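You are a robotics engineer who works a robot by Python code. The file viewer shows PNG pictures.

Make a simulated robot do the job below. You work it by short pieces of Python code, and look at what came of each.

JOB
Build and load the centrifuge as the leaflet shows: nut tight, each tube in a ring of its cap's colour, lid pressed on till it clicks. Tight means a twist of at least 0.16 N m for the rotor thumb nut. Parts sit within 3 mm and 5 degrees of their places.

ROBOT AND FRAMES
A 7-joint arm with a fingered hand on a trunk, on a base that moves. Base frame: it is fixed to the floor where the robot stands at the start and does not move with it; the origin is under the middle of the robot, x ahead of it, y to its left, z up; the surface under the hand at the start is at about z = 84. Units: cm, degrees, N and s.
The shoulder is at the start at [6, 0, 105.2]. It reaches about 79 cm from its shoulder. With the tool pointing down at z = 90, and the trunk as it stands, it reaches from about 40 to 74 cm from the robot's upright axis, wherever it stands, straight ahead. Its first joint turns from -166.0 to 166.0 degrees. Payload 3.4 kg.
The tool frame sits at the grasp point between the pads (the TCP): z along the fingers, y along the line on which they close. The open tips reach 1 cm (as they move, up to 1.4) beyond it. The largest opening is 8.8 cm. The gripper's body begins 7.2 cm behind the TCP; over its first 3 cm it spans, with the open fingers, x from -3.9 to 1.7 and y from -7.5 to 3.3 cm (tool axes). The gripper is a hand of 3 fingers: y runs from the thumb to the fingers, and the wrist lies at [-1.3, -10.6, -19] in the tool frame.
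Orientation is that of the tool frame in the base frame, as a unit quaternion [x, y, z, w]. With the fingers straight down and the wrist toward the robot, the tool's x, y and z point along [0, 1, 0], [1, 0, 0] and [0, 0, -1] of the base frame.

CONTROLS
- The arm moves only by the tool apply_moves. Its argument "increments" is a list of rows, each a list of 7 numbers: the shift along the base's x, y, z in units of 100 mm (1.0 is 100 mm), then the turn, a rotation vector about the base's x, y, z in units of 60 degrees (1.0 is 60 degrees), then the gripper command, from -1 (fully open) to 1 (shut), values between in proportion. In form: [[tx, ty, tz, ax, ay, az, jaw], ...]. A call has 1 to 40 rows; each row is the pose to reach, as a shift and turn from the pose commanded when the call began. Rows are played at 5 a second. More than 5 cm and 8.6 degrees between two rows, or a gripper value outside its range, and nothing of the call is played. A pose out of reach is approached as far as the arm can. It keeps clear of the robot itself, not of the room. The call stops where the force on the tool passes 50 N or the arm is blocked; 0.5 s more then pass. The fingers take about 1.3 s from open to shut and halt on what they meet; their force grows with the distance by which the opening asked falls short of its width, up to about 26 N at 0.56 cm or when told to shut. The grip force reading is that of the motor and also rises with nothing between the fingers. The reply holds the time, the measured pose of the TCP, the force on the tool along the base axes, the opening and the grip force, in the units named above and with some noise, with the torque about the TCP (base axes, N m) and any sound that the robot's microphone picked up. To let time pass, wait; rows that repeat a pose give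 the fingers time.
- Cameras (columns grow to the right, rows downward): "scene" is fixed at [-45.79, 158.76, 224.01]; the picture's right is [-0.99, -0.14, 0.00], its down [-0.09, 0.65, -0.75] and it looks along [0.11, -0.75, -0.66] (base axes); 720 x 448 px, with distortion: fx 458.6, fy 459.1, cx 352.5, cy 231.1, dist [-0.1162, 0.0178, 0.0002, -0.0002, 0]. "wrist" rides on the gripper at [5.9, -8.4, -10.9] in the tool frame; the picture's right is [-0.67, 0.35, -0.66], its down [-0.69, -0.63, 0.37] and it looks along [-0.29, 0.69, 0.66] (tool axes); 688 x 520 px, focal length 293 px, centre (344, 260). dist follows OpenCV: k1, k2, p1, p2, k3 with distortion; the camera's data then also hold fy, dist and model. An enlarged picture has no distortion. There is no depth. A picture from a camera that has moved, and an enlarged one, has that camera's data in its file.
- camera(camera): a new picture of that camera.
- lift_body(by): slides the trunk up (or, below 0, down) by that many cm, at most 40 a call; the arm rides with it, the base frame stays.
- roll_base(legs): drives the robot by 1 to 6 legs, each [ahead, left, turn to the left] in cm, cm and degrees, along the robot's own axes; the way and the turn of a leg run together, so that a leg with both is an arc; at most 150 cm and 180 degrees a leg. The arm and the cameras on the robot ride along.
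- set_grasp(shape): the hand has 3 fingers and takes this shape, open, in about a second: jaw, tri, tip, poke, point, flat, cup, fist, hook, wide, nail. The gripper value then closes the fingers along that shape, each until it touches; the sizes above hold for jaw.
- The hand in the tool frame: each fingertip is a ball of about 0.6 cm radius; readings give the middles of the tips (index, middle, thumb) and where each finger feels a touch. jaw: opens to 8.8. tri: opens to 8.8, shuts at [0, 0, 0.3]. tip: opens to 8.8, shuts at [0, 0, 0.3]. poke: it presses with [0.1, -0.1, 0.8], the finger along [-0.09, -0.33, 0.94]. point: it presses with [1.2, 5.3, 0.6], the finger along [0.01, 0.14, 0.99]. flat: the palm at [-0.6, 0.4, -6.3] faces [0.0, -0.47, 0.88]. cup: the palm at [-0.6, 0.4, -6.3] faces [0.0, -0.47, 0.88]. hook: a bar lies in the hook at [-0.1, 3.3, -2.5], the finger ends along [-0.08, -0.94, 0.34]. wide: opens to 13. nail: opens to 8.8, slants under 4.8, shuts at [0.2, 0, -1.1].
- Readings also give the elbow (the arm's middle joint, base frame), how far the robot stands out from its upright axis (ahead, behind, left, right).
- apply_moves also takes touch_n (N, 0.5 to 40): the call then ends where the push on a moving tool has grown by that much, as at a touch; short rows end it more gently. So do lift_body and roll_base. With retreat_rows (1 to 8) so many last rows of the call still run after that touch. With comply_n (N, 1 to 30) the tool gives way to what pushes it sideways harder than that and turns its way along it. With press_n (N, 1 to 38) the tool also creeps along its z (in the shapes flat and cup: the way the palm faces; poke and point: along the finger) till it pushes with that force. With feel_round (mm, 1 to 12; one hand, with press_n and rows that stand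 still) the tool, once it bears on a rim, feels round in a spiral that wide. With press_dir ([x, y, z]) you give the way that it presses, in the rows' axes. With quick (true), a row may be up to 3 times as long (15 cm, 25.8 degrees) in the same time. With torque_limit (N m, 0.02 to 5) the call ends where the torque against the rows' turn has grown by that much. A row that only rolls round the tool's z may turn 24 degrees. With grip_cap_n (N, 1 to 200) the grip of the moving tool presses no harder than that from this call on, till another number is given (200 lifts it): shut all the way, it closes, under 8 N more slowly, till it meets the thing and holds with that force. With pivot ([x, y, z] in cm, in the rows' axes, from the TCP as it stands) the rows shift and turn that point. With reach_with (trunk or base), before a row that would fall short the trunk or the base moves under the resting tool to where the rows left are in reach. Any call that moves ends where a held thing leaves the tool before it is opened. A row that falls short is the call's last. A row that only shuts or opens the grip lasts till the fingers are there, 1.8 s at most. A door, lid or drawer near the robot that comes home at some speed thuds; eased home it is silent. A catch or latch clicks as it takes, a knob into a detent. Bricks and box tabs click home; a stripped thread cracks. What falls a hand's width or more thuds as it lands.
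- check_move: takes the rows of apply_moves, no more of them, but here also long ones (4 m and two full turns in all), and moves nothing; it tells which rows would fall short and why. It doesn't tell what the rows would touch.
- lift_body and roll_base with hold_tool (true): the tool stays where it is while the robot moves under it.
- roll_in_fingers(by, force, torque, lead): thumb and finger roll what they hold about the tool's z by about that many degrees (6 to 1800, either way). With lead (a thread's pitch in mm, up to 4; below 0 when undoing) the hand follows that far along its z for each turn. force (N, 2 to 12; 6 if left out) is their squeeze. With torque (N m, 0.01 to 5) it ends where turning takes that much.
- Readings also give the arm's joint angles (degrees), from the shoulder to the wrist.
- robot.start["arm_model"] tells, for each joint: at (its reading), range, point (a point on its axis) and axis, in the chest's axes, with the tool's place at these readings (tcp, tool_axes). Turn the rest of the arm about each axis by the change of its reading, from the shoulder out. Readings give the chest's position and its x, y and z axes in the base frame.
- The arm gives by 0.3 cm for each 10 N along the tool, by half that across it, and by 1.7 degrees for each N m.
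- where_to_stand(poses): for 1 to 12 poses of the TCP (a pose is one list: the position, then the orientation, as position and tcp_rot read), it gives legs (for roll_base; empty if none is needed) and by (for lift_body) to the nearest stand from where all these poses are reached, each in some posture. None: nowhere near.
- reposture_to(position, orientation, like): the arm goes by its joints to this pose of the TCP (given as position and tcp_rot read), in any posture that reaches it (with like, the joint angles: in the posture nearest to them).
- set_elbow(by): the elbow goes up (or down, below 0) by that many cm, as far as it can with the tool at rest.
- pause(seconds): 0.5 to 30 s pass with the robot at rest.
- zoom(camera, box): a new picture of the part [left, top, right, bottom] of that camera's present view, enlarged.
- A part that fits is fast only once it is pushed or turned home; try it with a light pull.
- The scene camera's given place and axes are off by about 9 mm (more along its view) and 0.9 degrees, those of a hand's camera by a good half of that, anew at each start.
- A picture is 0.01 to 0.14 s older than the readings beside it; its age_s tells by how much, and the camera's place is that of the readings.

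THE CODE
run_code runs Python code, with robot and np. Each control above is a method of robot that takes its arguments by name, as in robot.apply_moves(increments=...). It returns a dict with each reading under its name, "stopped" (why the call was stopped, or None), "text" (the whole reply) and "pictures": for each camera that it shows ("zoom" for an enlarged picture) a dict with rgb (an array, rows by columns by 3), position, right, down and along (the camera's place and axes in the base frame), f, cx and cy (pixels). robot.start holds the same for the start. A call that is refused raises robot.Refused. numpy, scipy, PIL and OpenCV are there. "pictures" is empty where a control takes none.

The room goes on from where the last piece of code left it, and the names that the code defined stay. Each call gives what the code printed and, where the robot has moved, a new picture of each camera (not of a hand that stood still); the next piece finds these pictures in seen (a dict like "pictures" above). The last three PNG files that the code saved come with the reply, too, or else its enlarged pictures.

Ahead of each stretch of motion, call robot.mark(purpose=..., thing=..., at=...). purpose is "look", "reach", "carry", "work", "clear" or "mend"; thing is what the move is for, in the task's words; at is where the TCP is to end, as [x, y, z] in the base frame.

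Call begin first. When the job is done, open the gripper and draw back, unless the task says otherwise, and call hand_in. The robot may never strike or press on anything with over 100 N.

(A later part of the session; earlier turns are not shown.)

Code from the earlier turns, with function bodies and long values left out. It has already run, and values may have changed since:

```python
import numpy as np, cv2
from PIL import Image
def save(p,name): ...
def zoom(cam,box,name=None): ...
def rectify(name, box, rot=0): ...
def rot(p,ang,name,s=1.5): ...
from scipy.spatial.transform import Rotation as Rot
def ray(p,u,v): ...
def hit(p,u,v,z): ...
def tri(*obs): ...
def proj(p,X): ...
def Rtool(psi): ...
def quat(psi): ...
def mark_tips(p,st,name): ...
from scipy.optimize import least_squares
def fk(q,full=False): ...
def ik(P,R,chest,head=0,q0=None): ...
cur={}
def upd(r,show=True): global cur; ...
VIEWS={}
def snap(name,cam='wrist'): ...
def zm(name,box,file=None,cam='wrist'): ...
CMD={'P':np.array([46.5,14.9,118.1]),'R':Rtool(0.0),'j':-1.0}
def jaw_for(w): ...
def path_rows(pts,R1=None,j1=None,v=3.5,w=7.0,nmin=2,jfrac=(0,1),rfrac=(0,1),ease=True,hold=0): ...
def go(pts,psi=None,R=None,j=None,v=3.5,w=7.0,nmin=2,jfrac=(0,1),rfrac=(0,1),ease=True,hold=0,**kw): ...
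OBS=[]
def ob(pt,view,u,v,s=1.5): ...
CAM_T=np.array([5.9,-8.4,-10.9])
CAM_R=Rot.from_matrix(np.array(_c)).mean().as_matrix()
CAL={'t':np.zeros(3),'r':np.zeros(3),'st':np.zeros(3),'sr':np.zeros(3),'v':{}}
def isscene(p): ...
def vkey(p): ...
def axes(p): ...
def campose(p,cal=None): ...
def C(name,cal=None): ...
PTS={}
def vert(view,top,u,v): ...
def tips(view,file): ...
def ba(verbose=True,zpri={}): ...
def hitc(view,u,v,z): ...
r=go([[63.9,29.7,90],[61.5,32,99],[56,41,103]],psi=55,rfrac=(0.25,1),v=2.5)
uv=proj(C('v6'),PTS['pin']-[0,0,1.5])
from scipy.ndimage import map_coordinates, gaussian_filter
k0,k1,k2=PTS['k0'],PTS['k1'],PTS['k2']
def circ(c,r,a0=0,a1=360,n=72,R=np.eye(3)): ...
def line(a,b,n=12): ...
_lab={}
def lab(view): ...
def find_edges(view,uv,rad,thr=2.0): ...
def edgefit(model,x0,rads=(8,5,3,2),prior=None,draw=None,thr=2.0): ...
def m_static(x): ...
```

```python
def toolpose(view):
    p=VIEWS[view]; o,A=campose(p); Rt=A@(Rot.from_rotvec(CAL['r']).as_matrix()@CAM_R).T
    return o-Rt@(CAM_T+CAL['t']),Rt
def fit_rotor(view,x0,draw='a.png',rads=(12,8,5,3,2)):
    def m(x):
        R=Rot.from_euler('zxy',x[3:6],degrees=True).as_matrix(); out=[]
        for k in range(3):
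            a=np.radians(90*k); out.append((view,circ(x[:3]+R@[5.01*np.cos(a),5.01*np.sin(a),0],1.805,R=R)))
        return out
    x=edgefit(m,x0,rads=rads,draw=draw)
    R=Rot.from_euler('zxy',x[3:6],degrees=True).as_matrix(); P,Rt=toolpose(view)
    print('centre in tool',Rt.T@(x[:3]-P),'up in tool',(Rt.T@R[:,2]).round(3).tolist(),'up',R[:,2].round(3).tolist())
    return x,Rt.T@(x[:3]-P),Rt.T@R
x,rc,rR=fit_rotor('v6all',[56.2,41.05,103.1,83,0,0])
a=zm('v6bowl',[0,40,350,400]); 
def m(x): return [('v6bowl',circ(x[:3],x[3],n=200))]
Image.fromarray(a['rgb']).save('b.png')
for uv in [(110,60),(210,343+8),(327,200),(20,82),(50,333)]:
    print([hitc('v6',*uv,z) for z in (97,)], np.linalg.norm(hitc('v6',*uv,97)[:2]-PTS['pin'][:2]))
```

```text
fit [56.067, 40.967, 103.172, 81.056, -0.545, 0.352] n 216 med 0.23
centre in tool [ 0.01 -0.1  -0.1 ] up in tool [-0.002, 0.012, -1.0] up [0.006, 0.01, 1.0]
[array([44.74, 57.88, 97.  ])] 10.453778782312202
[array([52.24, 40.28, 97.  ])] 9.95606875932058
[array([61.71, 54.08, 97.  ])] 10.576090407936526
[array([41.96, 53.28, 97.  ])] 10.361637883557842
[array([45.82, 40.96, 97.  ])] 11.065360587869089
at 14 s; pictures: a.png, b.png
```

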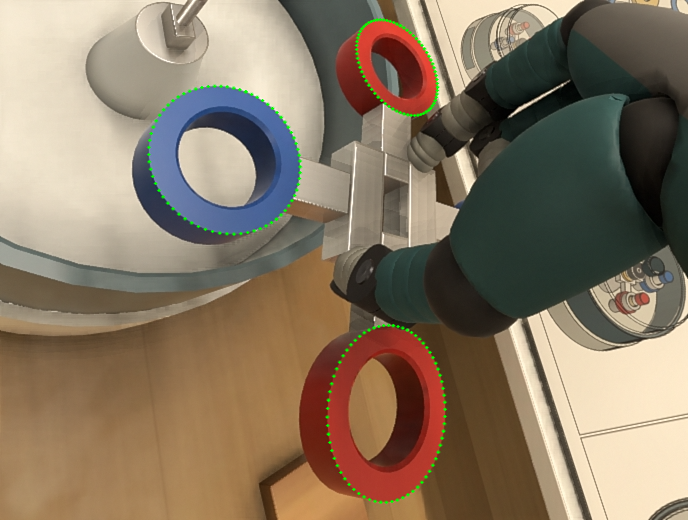

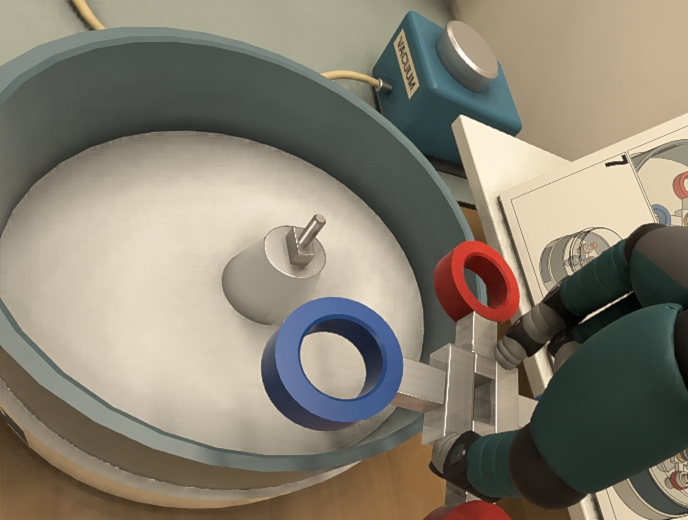

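```python
def m(x):
    R=Rot.from_euler('z',x[3],degrees=True).as_matrix(); c=x[:3]; L,W,h,rs=x[4:8]
    K=lambda a,b,z=0: c+R@[a*L/2,b*W/2,z]
    out=[]
    for v in ('v6sp','v2sp'):
        out+=[(v,line(K(-.9,1),K(.9,1),20)),(v,line(K(-1,.8),K(-1,-.8))),(v,line(K(-.9,-1),K(-.2,-1),8)),(v,line(K(-.9,1,-h),K(.9,1,-h),20)),(v,line(K(-1,.8,-h),K(-1,-.8,-h))),(v,circ(c-[0,0,h],rs,130,360,50))]
    return out
x=edgefit(m,[51.88,50.23,95.78,103,1.5,0.88,1.02,1.5],rads=(14,8,5,3))
for v,f in (('v6sp','a.png'),('v2sp','b.png')):
    im=VIEWS[v]['rgb'].copy()
    for vv,X in m(x):
        if vv==v:
            for u in proj(C(v),X): cv2.circle(im,(int(u[0]),int(u[1])),1,(0,255,0),-1)
    Image.fromarray(im).save(f)
xk=x
def m(x): return [('v6bowl',circ(x[:3],x[3],40,290,n=150)),('v2bowl',circ(x[:3],x[3],240,360,n=80))]
xb=edgefit(m,[51.88,50.23,96.6,10.7],rads=(14,8,5,3))
im=VIEWS['v6bowl']['rgb'].copy()
for u in proj(C('v6bowl'),m(xb)[0][1]): cv2.circle(im,(int(u[0]),int(u[1])),1,(0,255,0),-1)
Image.fromarray(im).save('c.png')
```

```text
fit [51.862, 50.207, 95.914, 104.279, 1.553, 0.836, 1.112, 1.465] n 228 med 0.48
fit [51.898, 50.273, 96.769, 10.754] n 188 med 0.24
at 14 s; pictures: a.png, b.png, c.png
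```

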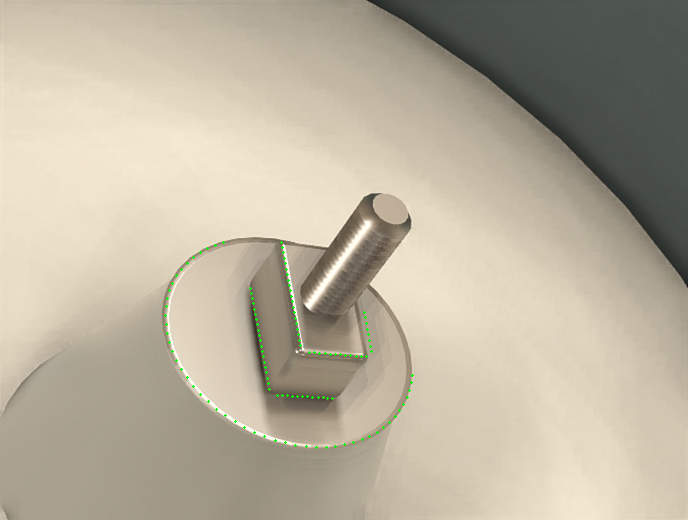

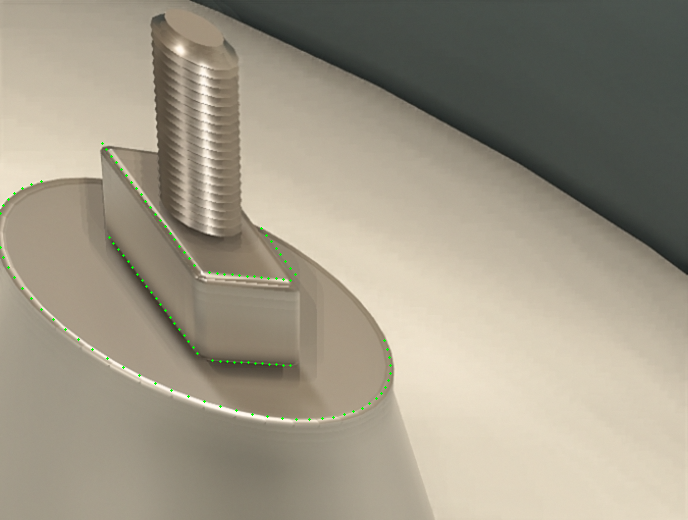

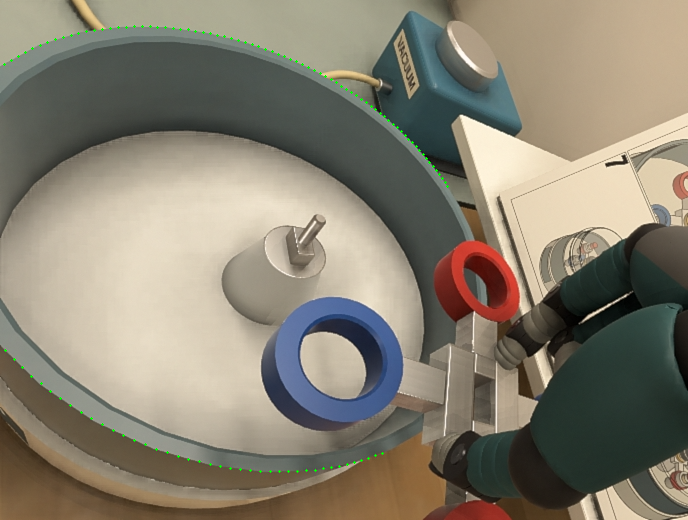

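```python
SP=np.array([51.87,50.22])
Rd=Rot.from_euler('z',104,degrees=True).as_matrix()@rR.T
Pd=np.r_[SP,99.7]-Rd@rc
print(Pd,Rd.round(3))
r=go([[53,47.8,101.8],Pd-[0.1,0.05,0.05]],R=Rd,v=2.0); print(r['fingertips'],r['joint angles'])
snap('v7'); a=zm('v7all',[165,195,445,500]); b=zm('v7sp',[230,270,350,380],'b.png')
x,rc,rR=fit_rotor('v7all',[51.87,50.22,99.7,104,0,0])
tips('v7sp','c.png')
```

```text
[51.9  50.32 99.6 ] [[-0.98  0.21  0.  ]
 [ 0.21  0.98  0.01]
 [-0.    0.01 -1.  ]]
t 16.4 P [51.98, 50.4, 99.67] psi 77.8 z [0.003, 0.008, -1.0] F [-0.1, -0.5, -0.7] T [0.02, 0.02, 0.02] w 2.96 gf 14.0 | touch: [[-0.1, 1.93, 0.31], -, [-0.15, -1.91, 0.23]] / joints allow a turn about the tool's z of: [110.0, -20.0]
   cmd [51.8  50.27 99.55] stopped None
[[-0.08, 2.11, 0.25], [-0.62, -0.24, -4.89], [-0.15, -2.17, 0.18]] [-17.2, 45.0, 22.7, 58.9, 13.9, 52.6, -53.9]
fit [51.996, 50.298, 99.775, 105.1, -0.399, -0.413] n 214 med 0.22
centre in tool [-0.04 -0.1  -0.11] up in tool [0.006, 0.014, -1.0] up [-0.007, 0.007, 1.0]
at 16 s; pictures: scene, wrist, b.png, a.png, c.png
```

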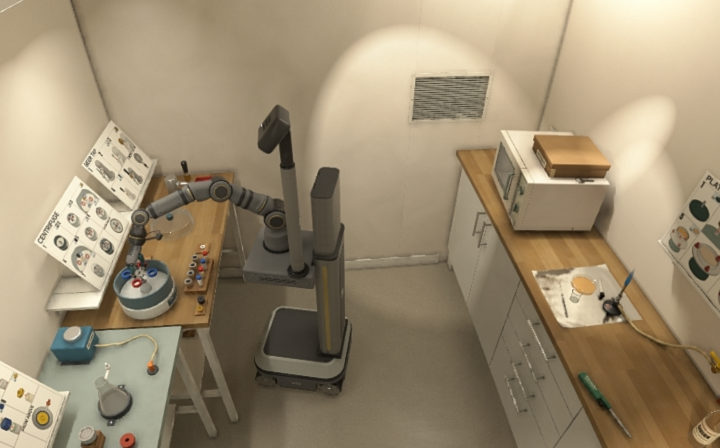

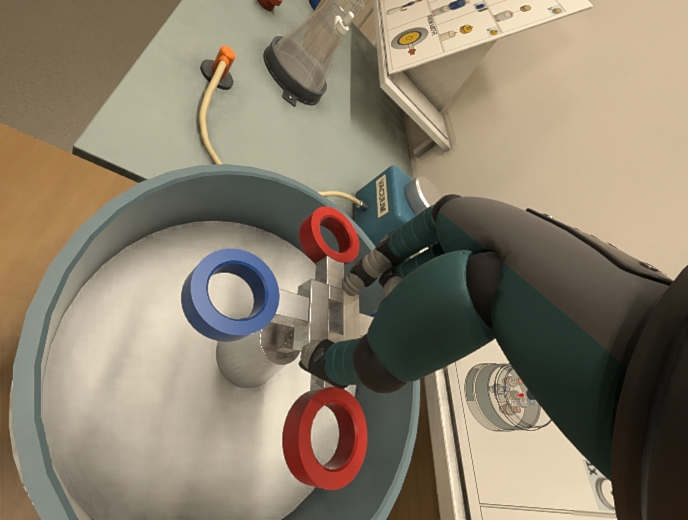

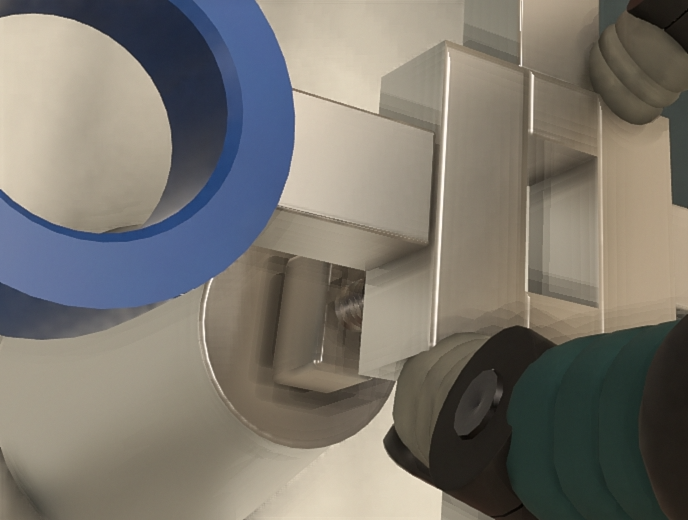

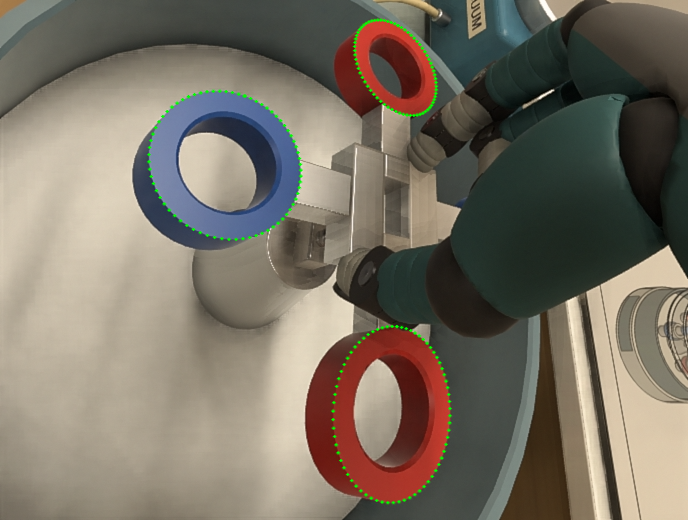

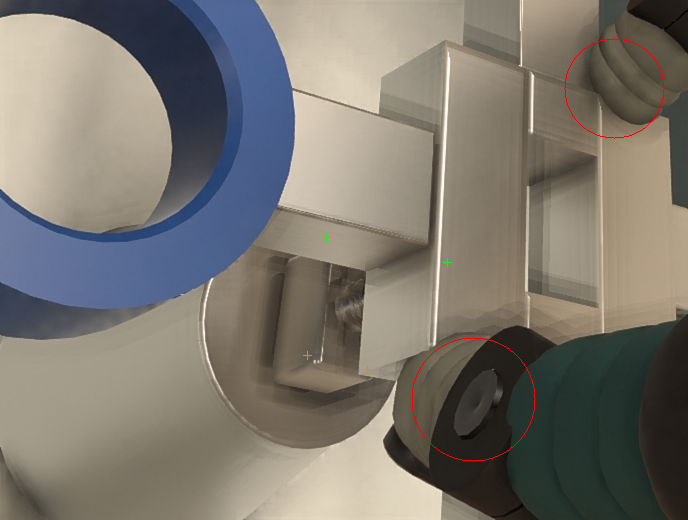

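```python
ob('k1','v7sp',319,362,2)
ba(('k','pin'))
def mk(x,views=('v6sp','v2sp','v7sp')):
    R=Rot.from_euler('z',x[3],degrees=True).as_matrix(); c=x[:3]; L,W,h,rs=x[4:8]
    K=lambda a,b,z=0: c+R@[a*L/2,b*W/2,z]
    out=[]
    for v in views:
        if v=='v7sp': out+=[(v,line(K(-.9,1),K(.5,1),20)),(v,line(K(-.9,1,-h),K(.7,1,-h),20)),(v,line(K(-1,.8,-h),K(-1,-.8,-h))),(v,circ(c-[0,0,h],rs,160,330,50))]
        else: out+=[(v,line(K(-.9,1),K(.9,1),20)),(v,line(K(-1,.8),K(-1,-.8))),(v,line(K(-.9,-1),K(-.2,-1),8)),(v,line(K(-.9,1,-h),K(.9,1,-h),20)),(v,line(K(-1,.8,-h),K(-1,-.8,-h))),(v,circ(c-[0,0,h],rs,130,360,50))]
    return out
xk=edgefit(mk,xk,rads=(14,8,5,3))
x2=edgefit(lambda y:mk(np.r_[y[:2],xk[2],y[2],xk[4:]],('v7sp',)),[xk[0],xk[1],xk[3]],rads=(10,8,5,3),draw='a.png')
xb=edgefit(lambda x:[('v7',circ(x[:3],10.754,20,330,n=200))],xb[:3],rads=(6,4,3,2),draw='b.png')
x,rc,rR=fit_rotor('v7all',[51.99,50.3,99.77,105,0,0],draw=None)
```

```text
mount t [-0.2   0.07 -0.02] +- [0.1  0.1  0.14] r deg [-0.46  0.27 -0.14] +- [0.12 0.13 0.14] scene [ 0.05 -0.57  0.53] [-0.3   0.02 -0.35] cost 20.4 50
  k0 [51.37 50.82 95.88] +- [0.13 0.16 0.23]
  k1 [51.71 49.43 95.78] +- [0.13 0.14 0.23]
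  k2 [52.51 49.62 95.79] +- [0.14 0.15 0.23]
  knob [62.36  5.27 91.29] +- [0.22 0.12 0.29]
  pin [51.92 50.23 97.95] +- [0.13 0.13 0.2 ]
  tips [array([ 0.44, -0.05]), array([1.3 , 5.61])]
fit [51.908, 50.181, 95.981, 103.909, 1.557, 0.831, 1.115, 1.458] n 295 med 0.61
fit [51.872, 50.166, 103.661] n 95 med 1.11
fit [51.944, 50.23, 96.751] n 117 med 0.16
fit [51.96, 50.335, 99.724, 105.022, -0.426, -0.33] n 214 med 0.22
centre in tool [-0.04 -0.06 -0.07] up in tool [0.005, 0.015, -1.0] up [-0.006, 0.007, 1.0]
at 16 s; pictures: a.png, b.png
```

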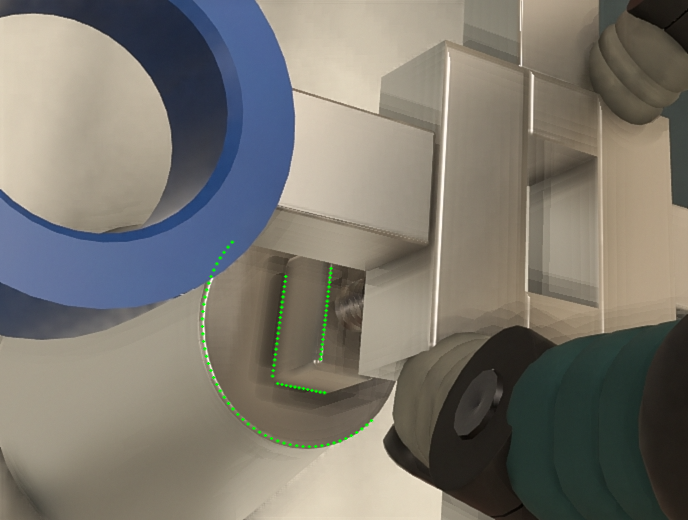

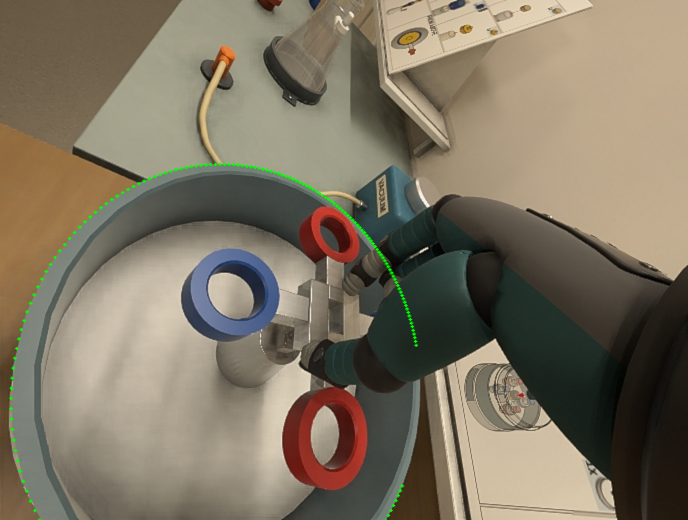

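```python
SP=np.array([51.92,50.21])
Rd=Rot.from_euler('z',-1.2,degrees=True).as_matrix()@CMD['R']
p=CMD['P']+[-0.04,-0.12,0]
r=go([[p[0],p[1],99.0],[p[0],p[1],95.55]],R=Rd,rfrac=(0,0.2),v=0.45,touch_n=3); print(r['fingertips'])
snap('v8'); a=zm('v8all',[165,195,445,500]); b=zm('v8sp',[265,255,385,365],'b.png')
x,rc,rR=fit_rotor('v8all',np.r_[np.array(r['position'])+[0,-.06,.07],104,0,0])
```

```text
t 19.1 P [51.97, 50.34, 95.73] psi 76.9 z [0.005, 0.007, -1.0] F [0.0, 0.4, 0.2] T [0.0, -0.06, 0.0] w 2.92 gf 14.2 | touch: [[-0.17, 1.97, 0.25], -, [-0.1, -1.86, 0.19]] / joints allow a turn about the tool's z of: [120.0, -30.0]
   cmd [51.76 50.15 95.55] stopped None
[[-0.05, 2.22, 0.41], [-0.62, -0.24, -4.89], [-0.15, -2.17, 0.18]]
fit [52.01, 50.301, 95.796, 104.142, -0.209, 0.702] n 215 med 0.23
centre in tool [-0.05 -0.03 -0.07] up in tool [-0.015, 0.015, -1.0] up [0.012, 0.004, 1.0]
at 19 s; pictures: scene, wrist, b.png, a.png
```

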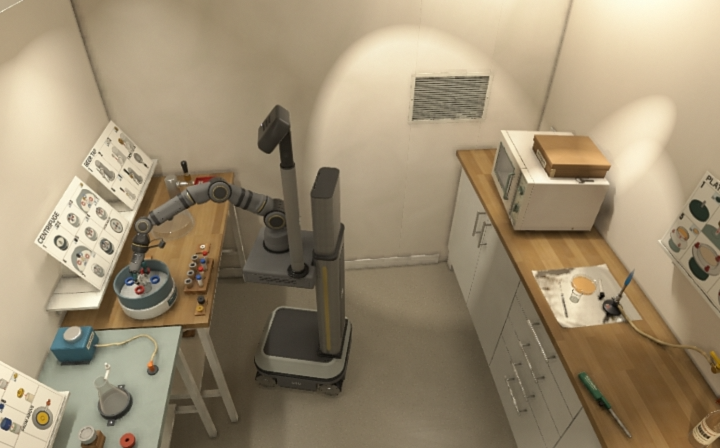

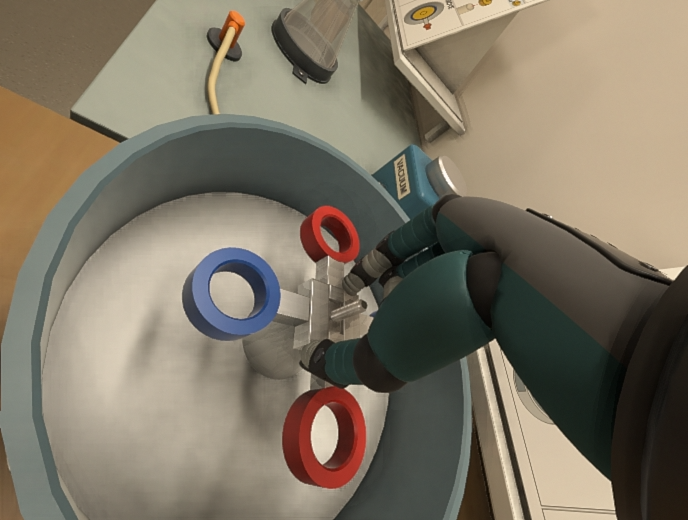

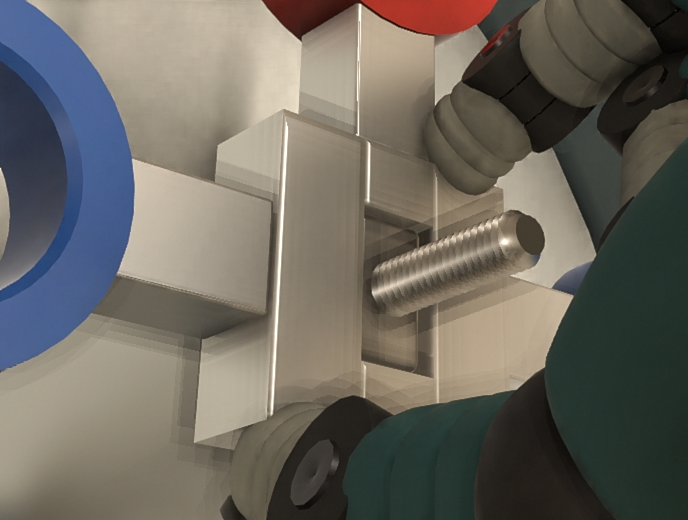

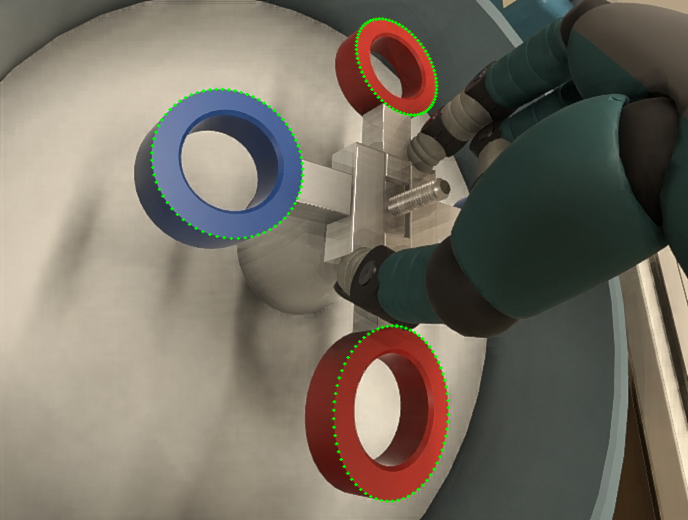

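```python
ob('pin','v8sp',530,238,2)
robot.mark(purpose='work',thing='rotor',at=[51.95,50.3,95.5])
p=CMD['P'].copy()
r=go([p[0],p[1],95.1],v=0.15,touch_n=4,ease=False); print(r['fingertips'])
snap('v9'); a=zm('v9all',[165,195,445,500]); b=zm('v9sp',[265,255,385,365],'b.png')
x,rc,rR=fit_rotor('v9all',x)
```

```text
t 20.4 P [51.93, 50.34, 95.72] psi 76.9 z [0.005, 0.007, -1.0] F [-0.5, 0.3, 1.0] T [0.06, -0.02, 0.0] w 2.92 gf 14.1 | touch: [[-0.14, 2.01, 0.35], -, [-0.14, -1.92, 0.18]] / joints allow a turn about the tool's z of: [120.0, -30.0] / stopped in row 4: the force on the tool changed by as much as was asked; the commanded pose now lies on the row's line, as far along as the tool got
   cmd [51.93 50.34 95.72] stopped stopped in row 4: the force on the tool changed by as much as was asked; the commanded pose now lies on the row's line, as far along as the tool got
[[-0.12, 2.15, 0.31], [-0.62, -0.24, -4.89], [-0.15, -2.17, 0.18]]
fit [51.976, 50.293, 95.803, 104.201, -0.033, 0.144] n 215 med 0.23
centre in tool [-0.06 -0.03 -0.08] up in tool [-0.006, 0.01, -1.0] up [0.003, 0.001, 1.0]
at 20 s; pictures: scene, wrist, b.png, a.png
```

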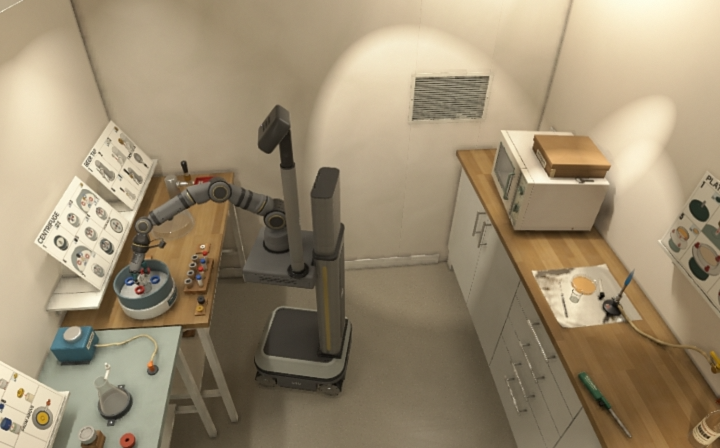

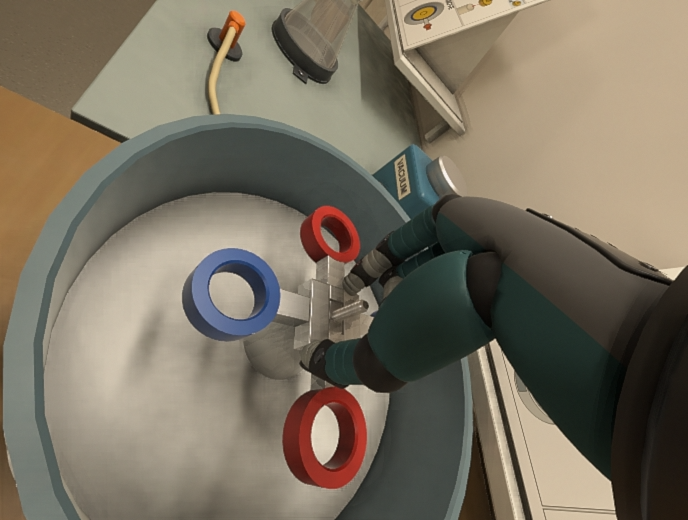

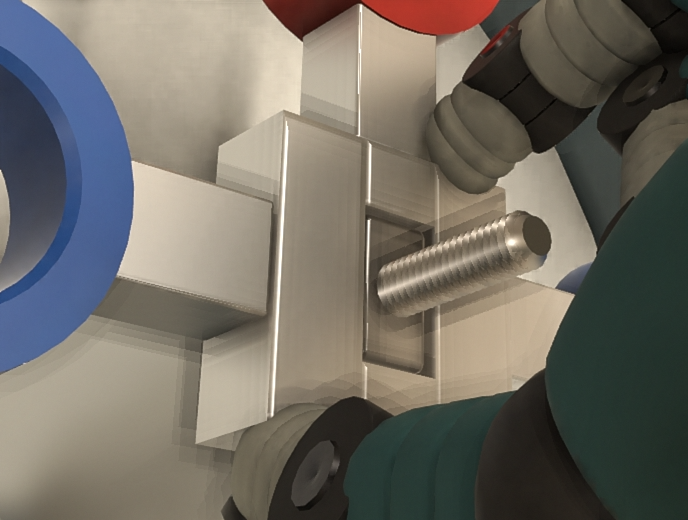

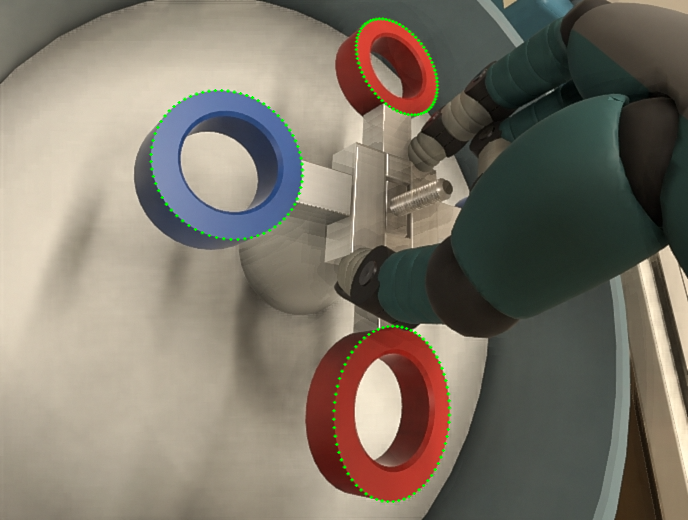

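```python
OBS[:]=[o for o in OBS if o[:2]!=('pin','v8sp')]; ob('pin','v9sp',537,238,2); ba(('pin',))
print('wash',hitc('z3',357,315,86.6),'nut',hitc('z3',372,210,87.6))
CMD['P']=np.array([51.76,50.15,95.55])
def go(pts,psi=None,R=None,j=None,v=3.5,w=7.0,nmin=2,jfrac=(0,1),rfrac=(0,1),ease=True,hold=0,pre=0,**kw):
    if np.ndim(pts[0])==0: pts=[pts]
    if psi is not None: R=Rtool(psi)
    off=np.array(cur['position'])-CMD['P']; P0=CMD['P'].copy()
    rows,P,R1,j1=path_rows(pts,R,j,v,w,nmin,jfrac,rfrac,ease,hold)
    if pre is not None and pre!=0:
        jp,n=pre; rows=[[0,0,0,0,0,0,jp]]*n+[r[:6]+[jp+(j1-jp)*max(0,(i+1)/len(rows)-0.3)/0.7] for i,r in enumerate(rows)]
    r=upd(robot.apply_moves(increments=rows,**kw))
    if r['stopped'] or 'press_n' in kw or 'comply_n' in kw:
        Pm=np.array(r['position'])-off
        if 'press_n' in kw or 'comply_n' in kw: CMD['P']=Pm
        else:
            L=np.vstack([P0,P0+10*np.array(rows)[:,:3]]); D=np.vstack([np.linspace(L[i],L[i+1],50) for i in range(len(L)-1)])
            CMD['P']=D[np.linalg.norm(D-Pm,axis=1).argmin()]
        CMD['R']=Rot.from_quat(r['tcp_rot']).as_matrix() if 'comply_n' in kw or 'torque_limit' in kw else R1
    else: CMD['P']=P;CMD['R']=R1
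    CMD['j']=j1
    print('   cmd',CMD['P'],'off',np.array(r['position'])-CMD['P'])
    return r
robot.mark(purpose='clear',thing='rotor',at=[51.8,50.2,100.5])
r=go([51.76,50.15,100.5],j=jaw_for(4.5),pre=(jaw_for(4.5),1),v=2.0)
snap('v10'); a=zm('v10all',[130,220,410,520]); b=zm('v10sp',[230,270,350,380],'b.png')
x,_,_=fit_rotor('v10all',x)
```

```text
mount t [-0.21  0.08 -0.01] +- [0.09 0.09 0.13] r deg [-0.47  0.26 -0.15] +- [0.11 0.13 0.13] scene [ 0.01 -0.46  0.51] [-0.33  0.02 -0.35] cost 20.6 51
  pin [51.94 50.25 97.9 ] +- [0.12 0.12 0.18]
  tips [array([ 0.39, -0.17]), array([1.03, 5.75])]
wash [28.64 53.27 86.6 ] nut [29.44 49.36 87.6 ]
t 22.7 P [51.98, 50.23, 100.59] psi 76.9 z [0.005, 0.006, -1.0] F [0.3, 0.0, 0.9] T [0.01, 0.02, 0.0] w 4.56 gf 0.1 | joints allow a turn about the tool's z of: [110.0, -20.0]
   cmd [ 51.76  50.15 100.5 ] off [0.22 0.08 0.09]
fit [51.986, 50.184, 95.831, 104.572, 0.091, 0.245] n 214 med 0.23
centre in tool [ 0.   -0.08  4.76] up in tool [-0.008, 0.008, -1.0] up [0.004, -0.002, 1.0]
at 23 s; pictures: scene, wrist, b.png, a.png
```

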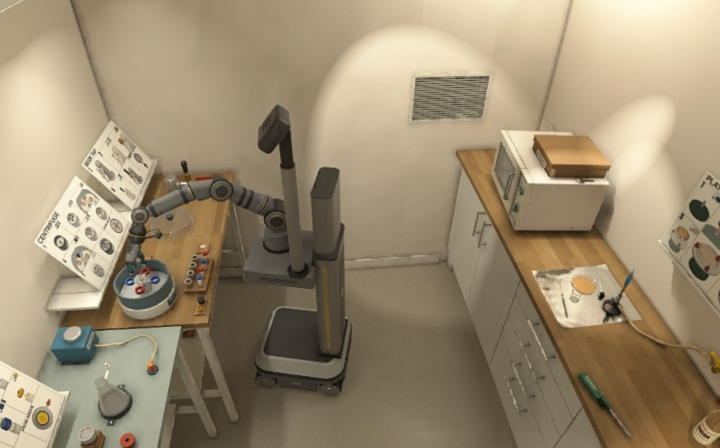

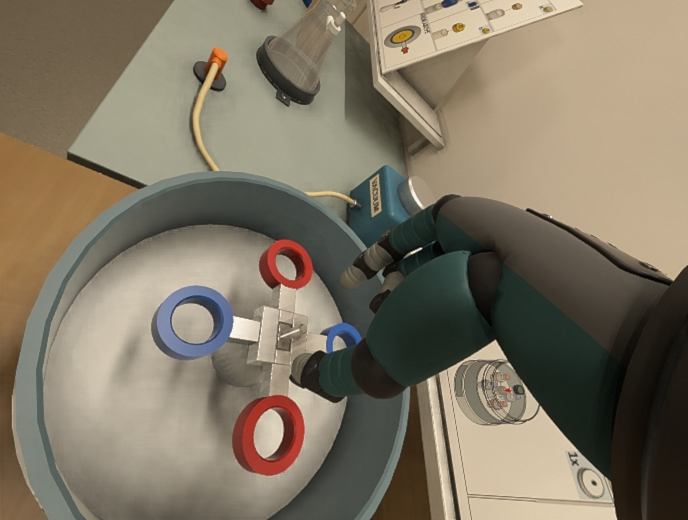

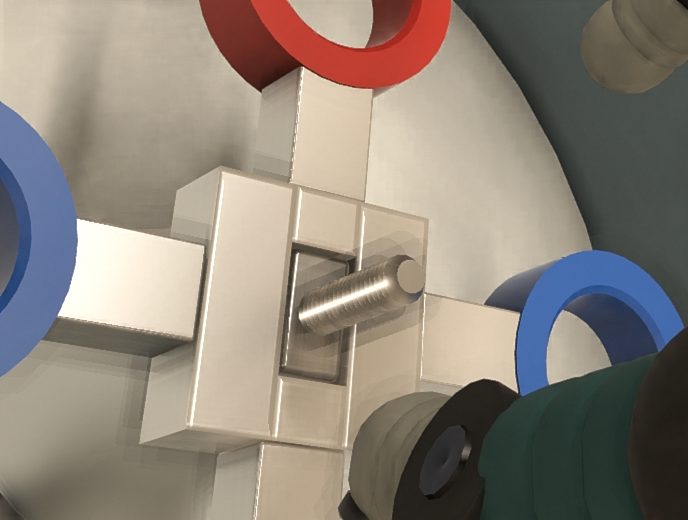

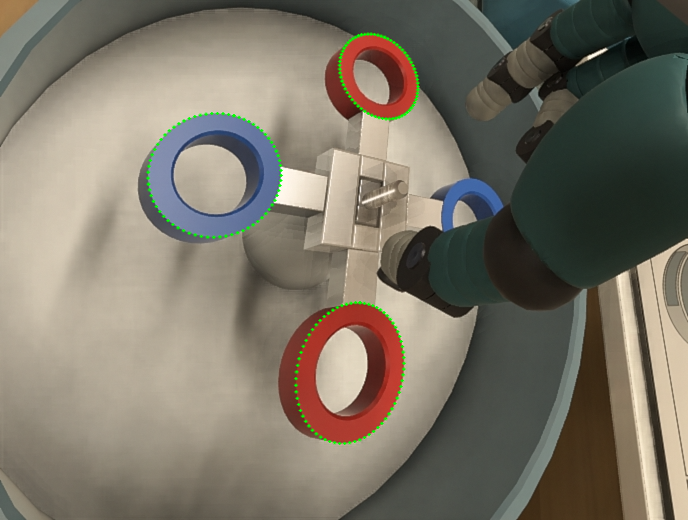

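```python
ob('pin','v10sp',410,276,2); XR=x.copy()
robot.mark(purpose='reach',thing='yellow washer',at=[28.7,53.3,86.6])
r=go([[41,52,101.5],[31,53.2,97]],psi=45,j=jaw_for(4.0),v=3.5); print(r['joint angles'])
snap('v11'); uv=proj(C('v11'),[29,51.4,86.5]); print(uv); a=zm('v11w',[uv[0]-70,uv[1]-60,uv[0]+70,uv[1]+60],'a.png')
```

```text
t 24.7 P [31.0, 53.23, 97.09] psi 45.0 z [0.003, 0.003, -1.0] F [0.3, 0.6, -0.4] T [0.01, 0.0, -0.01] w 4.02 gf 0.1 | joints allow a turn about the tool's z of: [130.0, 0.0]
   cmd [31.  53.2 97. ] off [0.   0.03 0.09]
[-55.5, 9.8, 3.7, 113.5, -24.7, 22.0, 34.0]
[218.36 385.11]
at 25 s; pictures: scene, wrist, a.png
```

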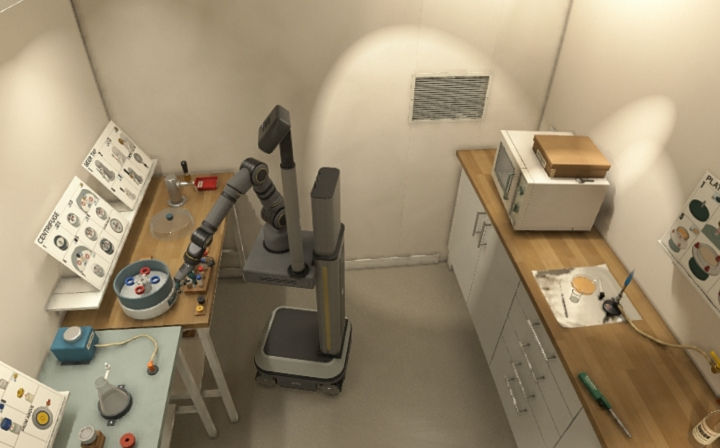

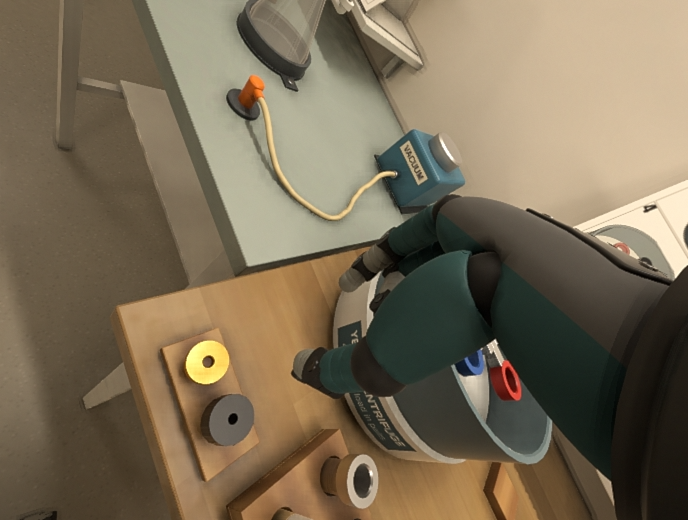

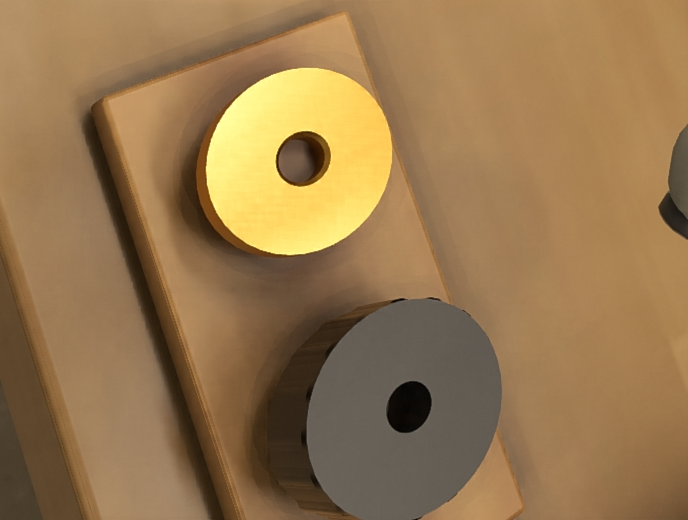

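```python
b=zm('v11r',[190,385,390,520],'b.png'); c=zm('v11lab',[320,300,440,470],'c.png')
ob('wash','v11w',303,158);ob('wash','z3',357,315,2);ob('nut','v11w',409,406);ob('nut','z3',372,210,2)
ob('padA','v11w',100,102,3);ob('padA','z3',419,382,3);ob('padB','v11w',347,12,3);ob('padB','z3',300,390,3)
ob('tabc','v11',117,306,1.5);ob('tabc','sb',562,408,2)
ba(('wash','nut','pad','tab','pin'))
xw=edgefit(lambda x:[(v,circ(x[:3],x[3])) for v in ('v11w','z3')],np.r_[PTS['wash'],1.25])
xn=edgefit(lambda x:[(v,circ(x[:3],x[3])) for v in ('v11w','z3')],np.r_[PTS['nut'],1.3])
s=zoom('scene',[192,295,212,318],'a.png')
```

```text
mount t [-0.25  0.13  0.06] +- [0.09 0.08 0.12] r deg [-0.5   0.28 -0.2 ] +- [0.11 0.13 0.13] scene [-0.49 -0.19  0.86] [-0.3  -0.01 -0.28] cost 23.4 62
  nut [29.5  49.23 87.22] +- [0.2  0.09 0.41]
  padA [26.29 54.59 84.69] +- [0.15 0.09 0.37]
  padB [30.17 55.55 84.74] +- [0.18 0.1  0.35]
  pin [52.   50.3  97.81] +- [0.11 0.11 0.17]
  tabc [23.97 57.9  83.9 ] +- [0.14 0.14 0.39]
  wash [28.72 53.08 86.13] +- [0.17 0.08 0.36]
  tips [array([ 0.6 , -0.09]), array([0.12, 7.77])]
fit [28.728, 53.074, 86.114, 1.406] n 144 med 0.2
fit [29.507, 49.214, 87.205, 1.453] n 133 med 0.28
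at 25 s; pictures: b.png, c.png, a.png
```

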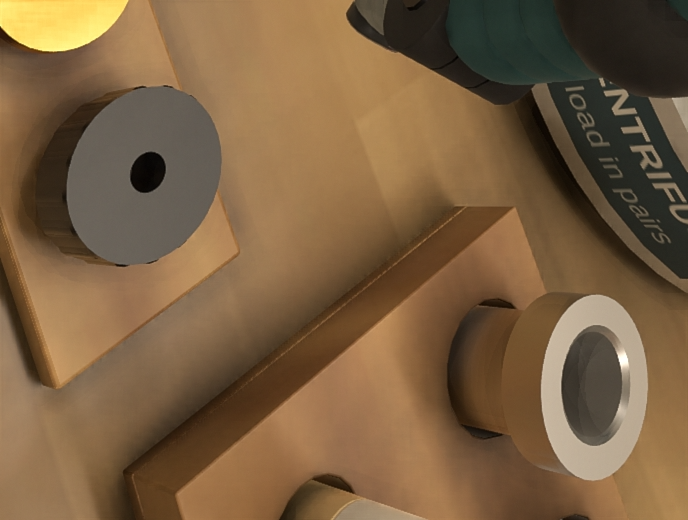

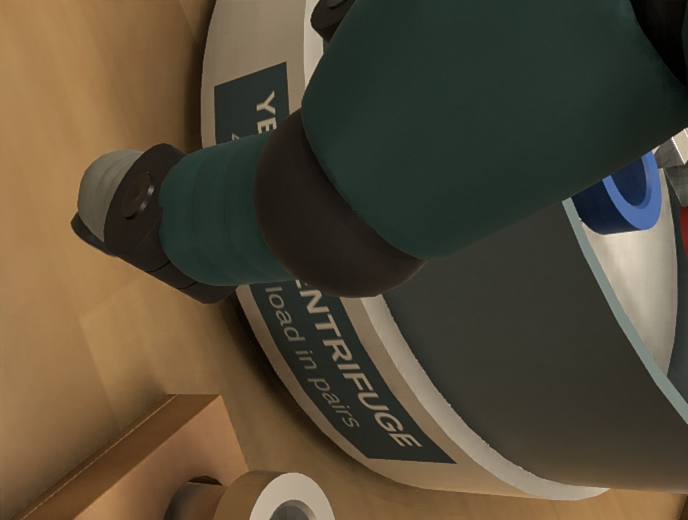

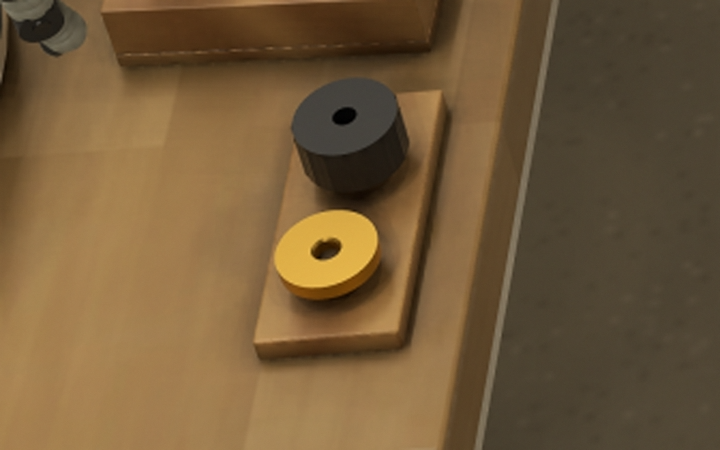

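```python
r=go([[29.3,53.1,92],[28.72,53.06,88.0]],j=jaw_for(4.0),v=2.5); print(r['joint angles'],r['fingertips'])
snap('v12'); uv=proj(C('v12'),PTS['wash']); print(uv); a=zm('v12w',[uv[0]-60,uv[1]-55,uv[0]+60,uv[1]+55],'a.png')
xw=edgefit(lambda x:[(v,circ(x[:3],x[3])) for v in ('v11w','z3','v12w')],xw,rads=(14,8,5,3))
xw2=edgefit(lambda x:[(v,circ(x[:3],1.4)) for v in ('v12w',)],xw[:3],rads=(14,8,5,3),draw='b.png')
```

```text
t 26.2 P [28.73, 53.07, 88.17] psi 45.1 z [0.004, 0.0, -1.0] F [0.1, -0.3, 0.5] T [-0.02, 0.02, 0.01] w 4.02 gf 0.0 | joints allow a turn about the tool's z of: [170.0, -10.0]
   cmd [28.72 53.06 88.  ] off [0.01 0.01 0.17]
[-76.3, 20.0, -15.4, 120.5, -51.6, 7.3, 67.9] [[-0.05, 2.65, 0.43], [-0.67, -0.27, -4.05], [-0.01, -2.81, 0.25]]
[310.89 325.24]
fit [28.728, 53.074, 86.118, 1.405] n 163 med 0.33
fit [28.731, 52.939, 86.262] n 61 med 0.03
at 26 s; pictures: scene, wrist, a.png, b.png
```

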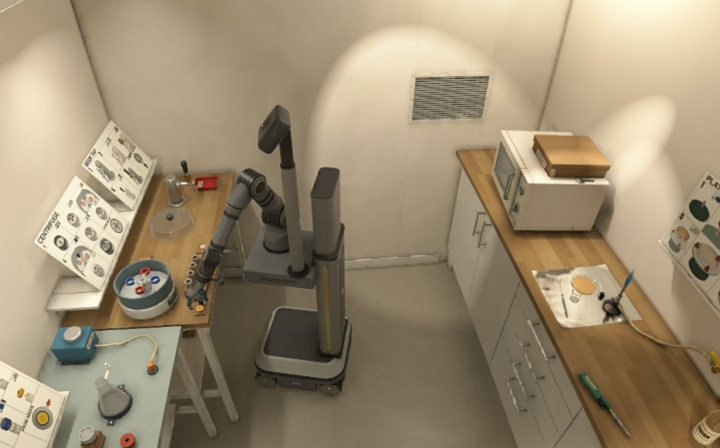

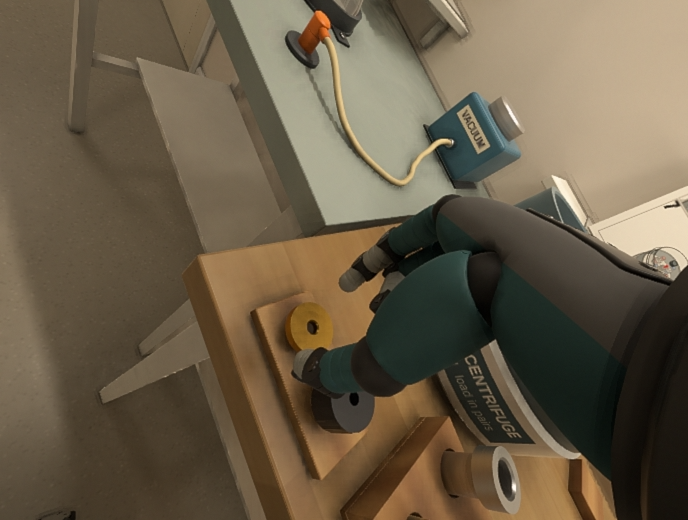

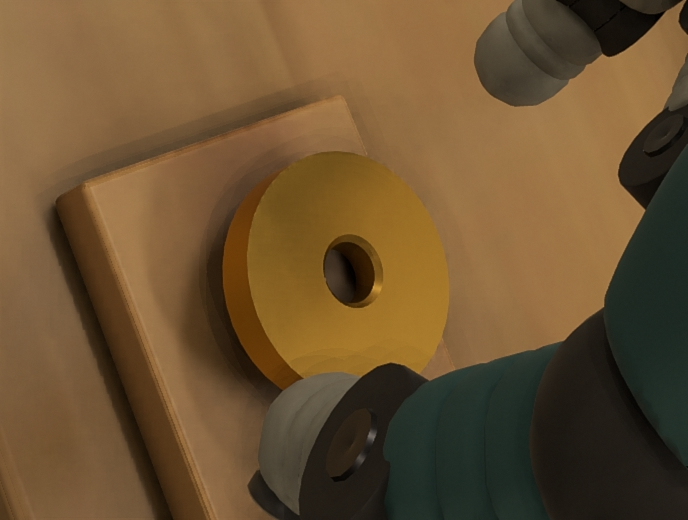

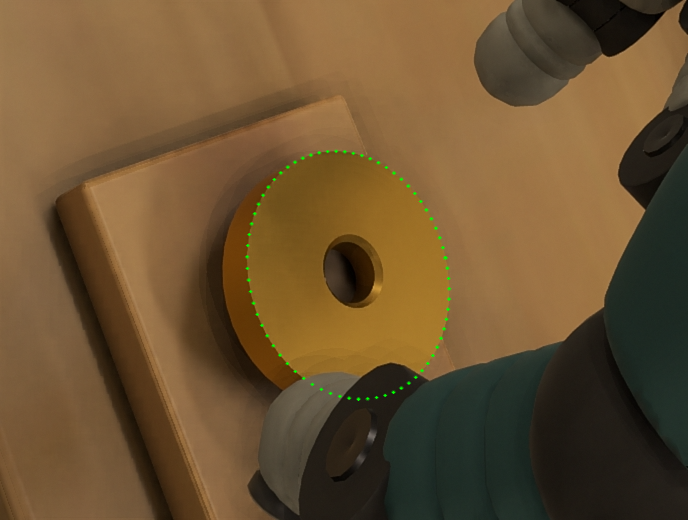

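```python
ob('wash','v12w',353,271);ob('padA','v12w',84,184,4);ob('padB','v12w',343,96,4);ob('tabc','v12',197,255,1.5)
h=edgefit(lambda x:[('v12w',circ(xw2-[0,0,x[0]],1.4,130,230,30))],[0.5])
r=go([28.76,52.99,86.14],v=0.8,touch_n=3)
r=go(CMD['P'],j=1.0,nmin=1,hold=3,grip_cap_n=7); print(r['fingertips'])
snap('v13'); a=zm('v13w',[280,260,400,370],'a.png')
```

```text
fit [0.503] n 30 med 0.01
t 27.4 P [28.75, 53.2, 86.23] psi 45.1 z [0.004, 0.0, -1.0] F [-0.8, 0.3, 1.2] T [-0.03, -0.01, -0.02] w 4.02 gf 0.0 | joints allow a turn about the tool's z of: [170.0, -10.0]
   cmd [28.76 52.99 86.14] off [-0.01  0.21  0.09]
t 29.1 P [28.73, 53.21, 86.23] psi 45.1 z [0.004, 0.0, -1.0] F [-0.1, 0.0, -0.5] T [-0.04, 0.02, -0.01] w 2.13 gf 2.9 | mean force: [0.33, 0.14, -0.06] / touch: [[-0.07, 1.1, 0.41], -, [-0.07, -1.56, 0.35]] / joints allow a turn about the tool's z of: [170.0, -10.0]
   cmd [28.76 52.99 86.14] off [-0.03  0.22  0.09]
[[-0.12, 1.49, 0.36], [-0.74, -0.39, -4.6], [-0.03, -2.11, 0.19]]
at 29 s; pictures: scene, wrist, a.png
```

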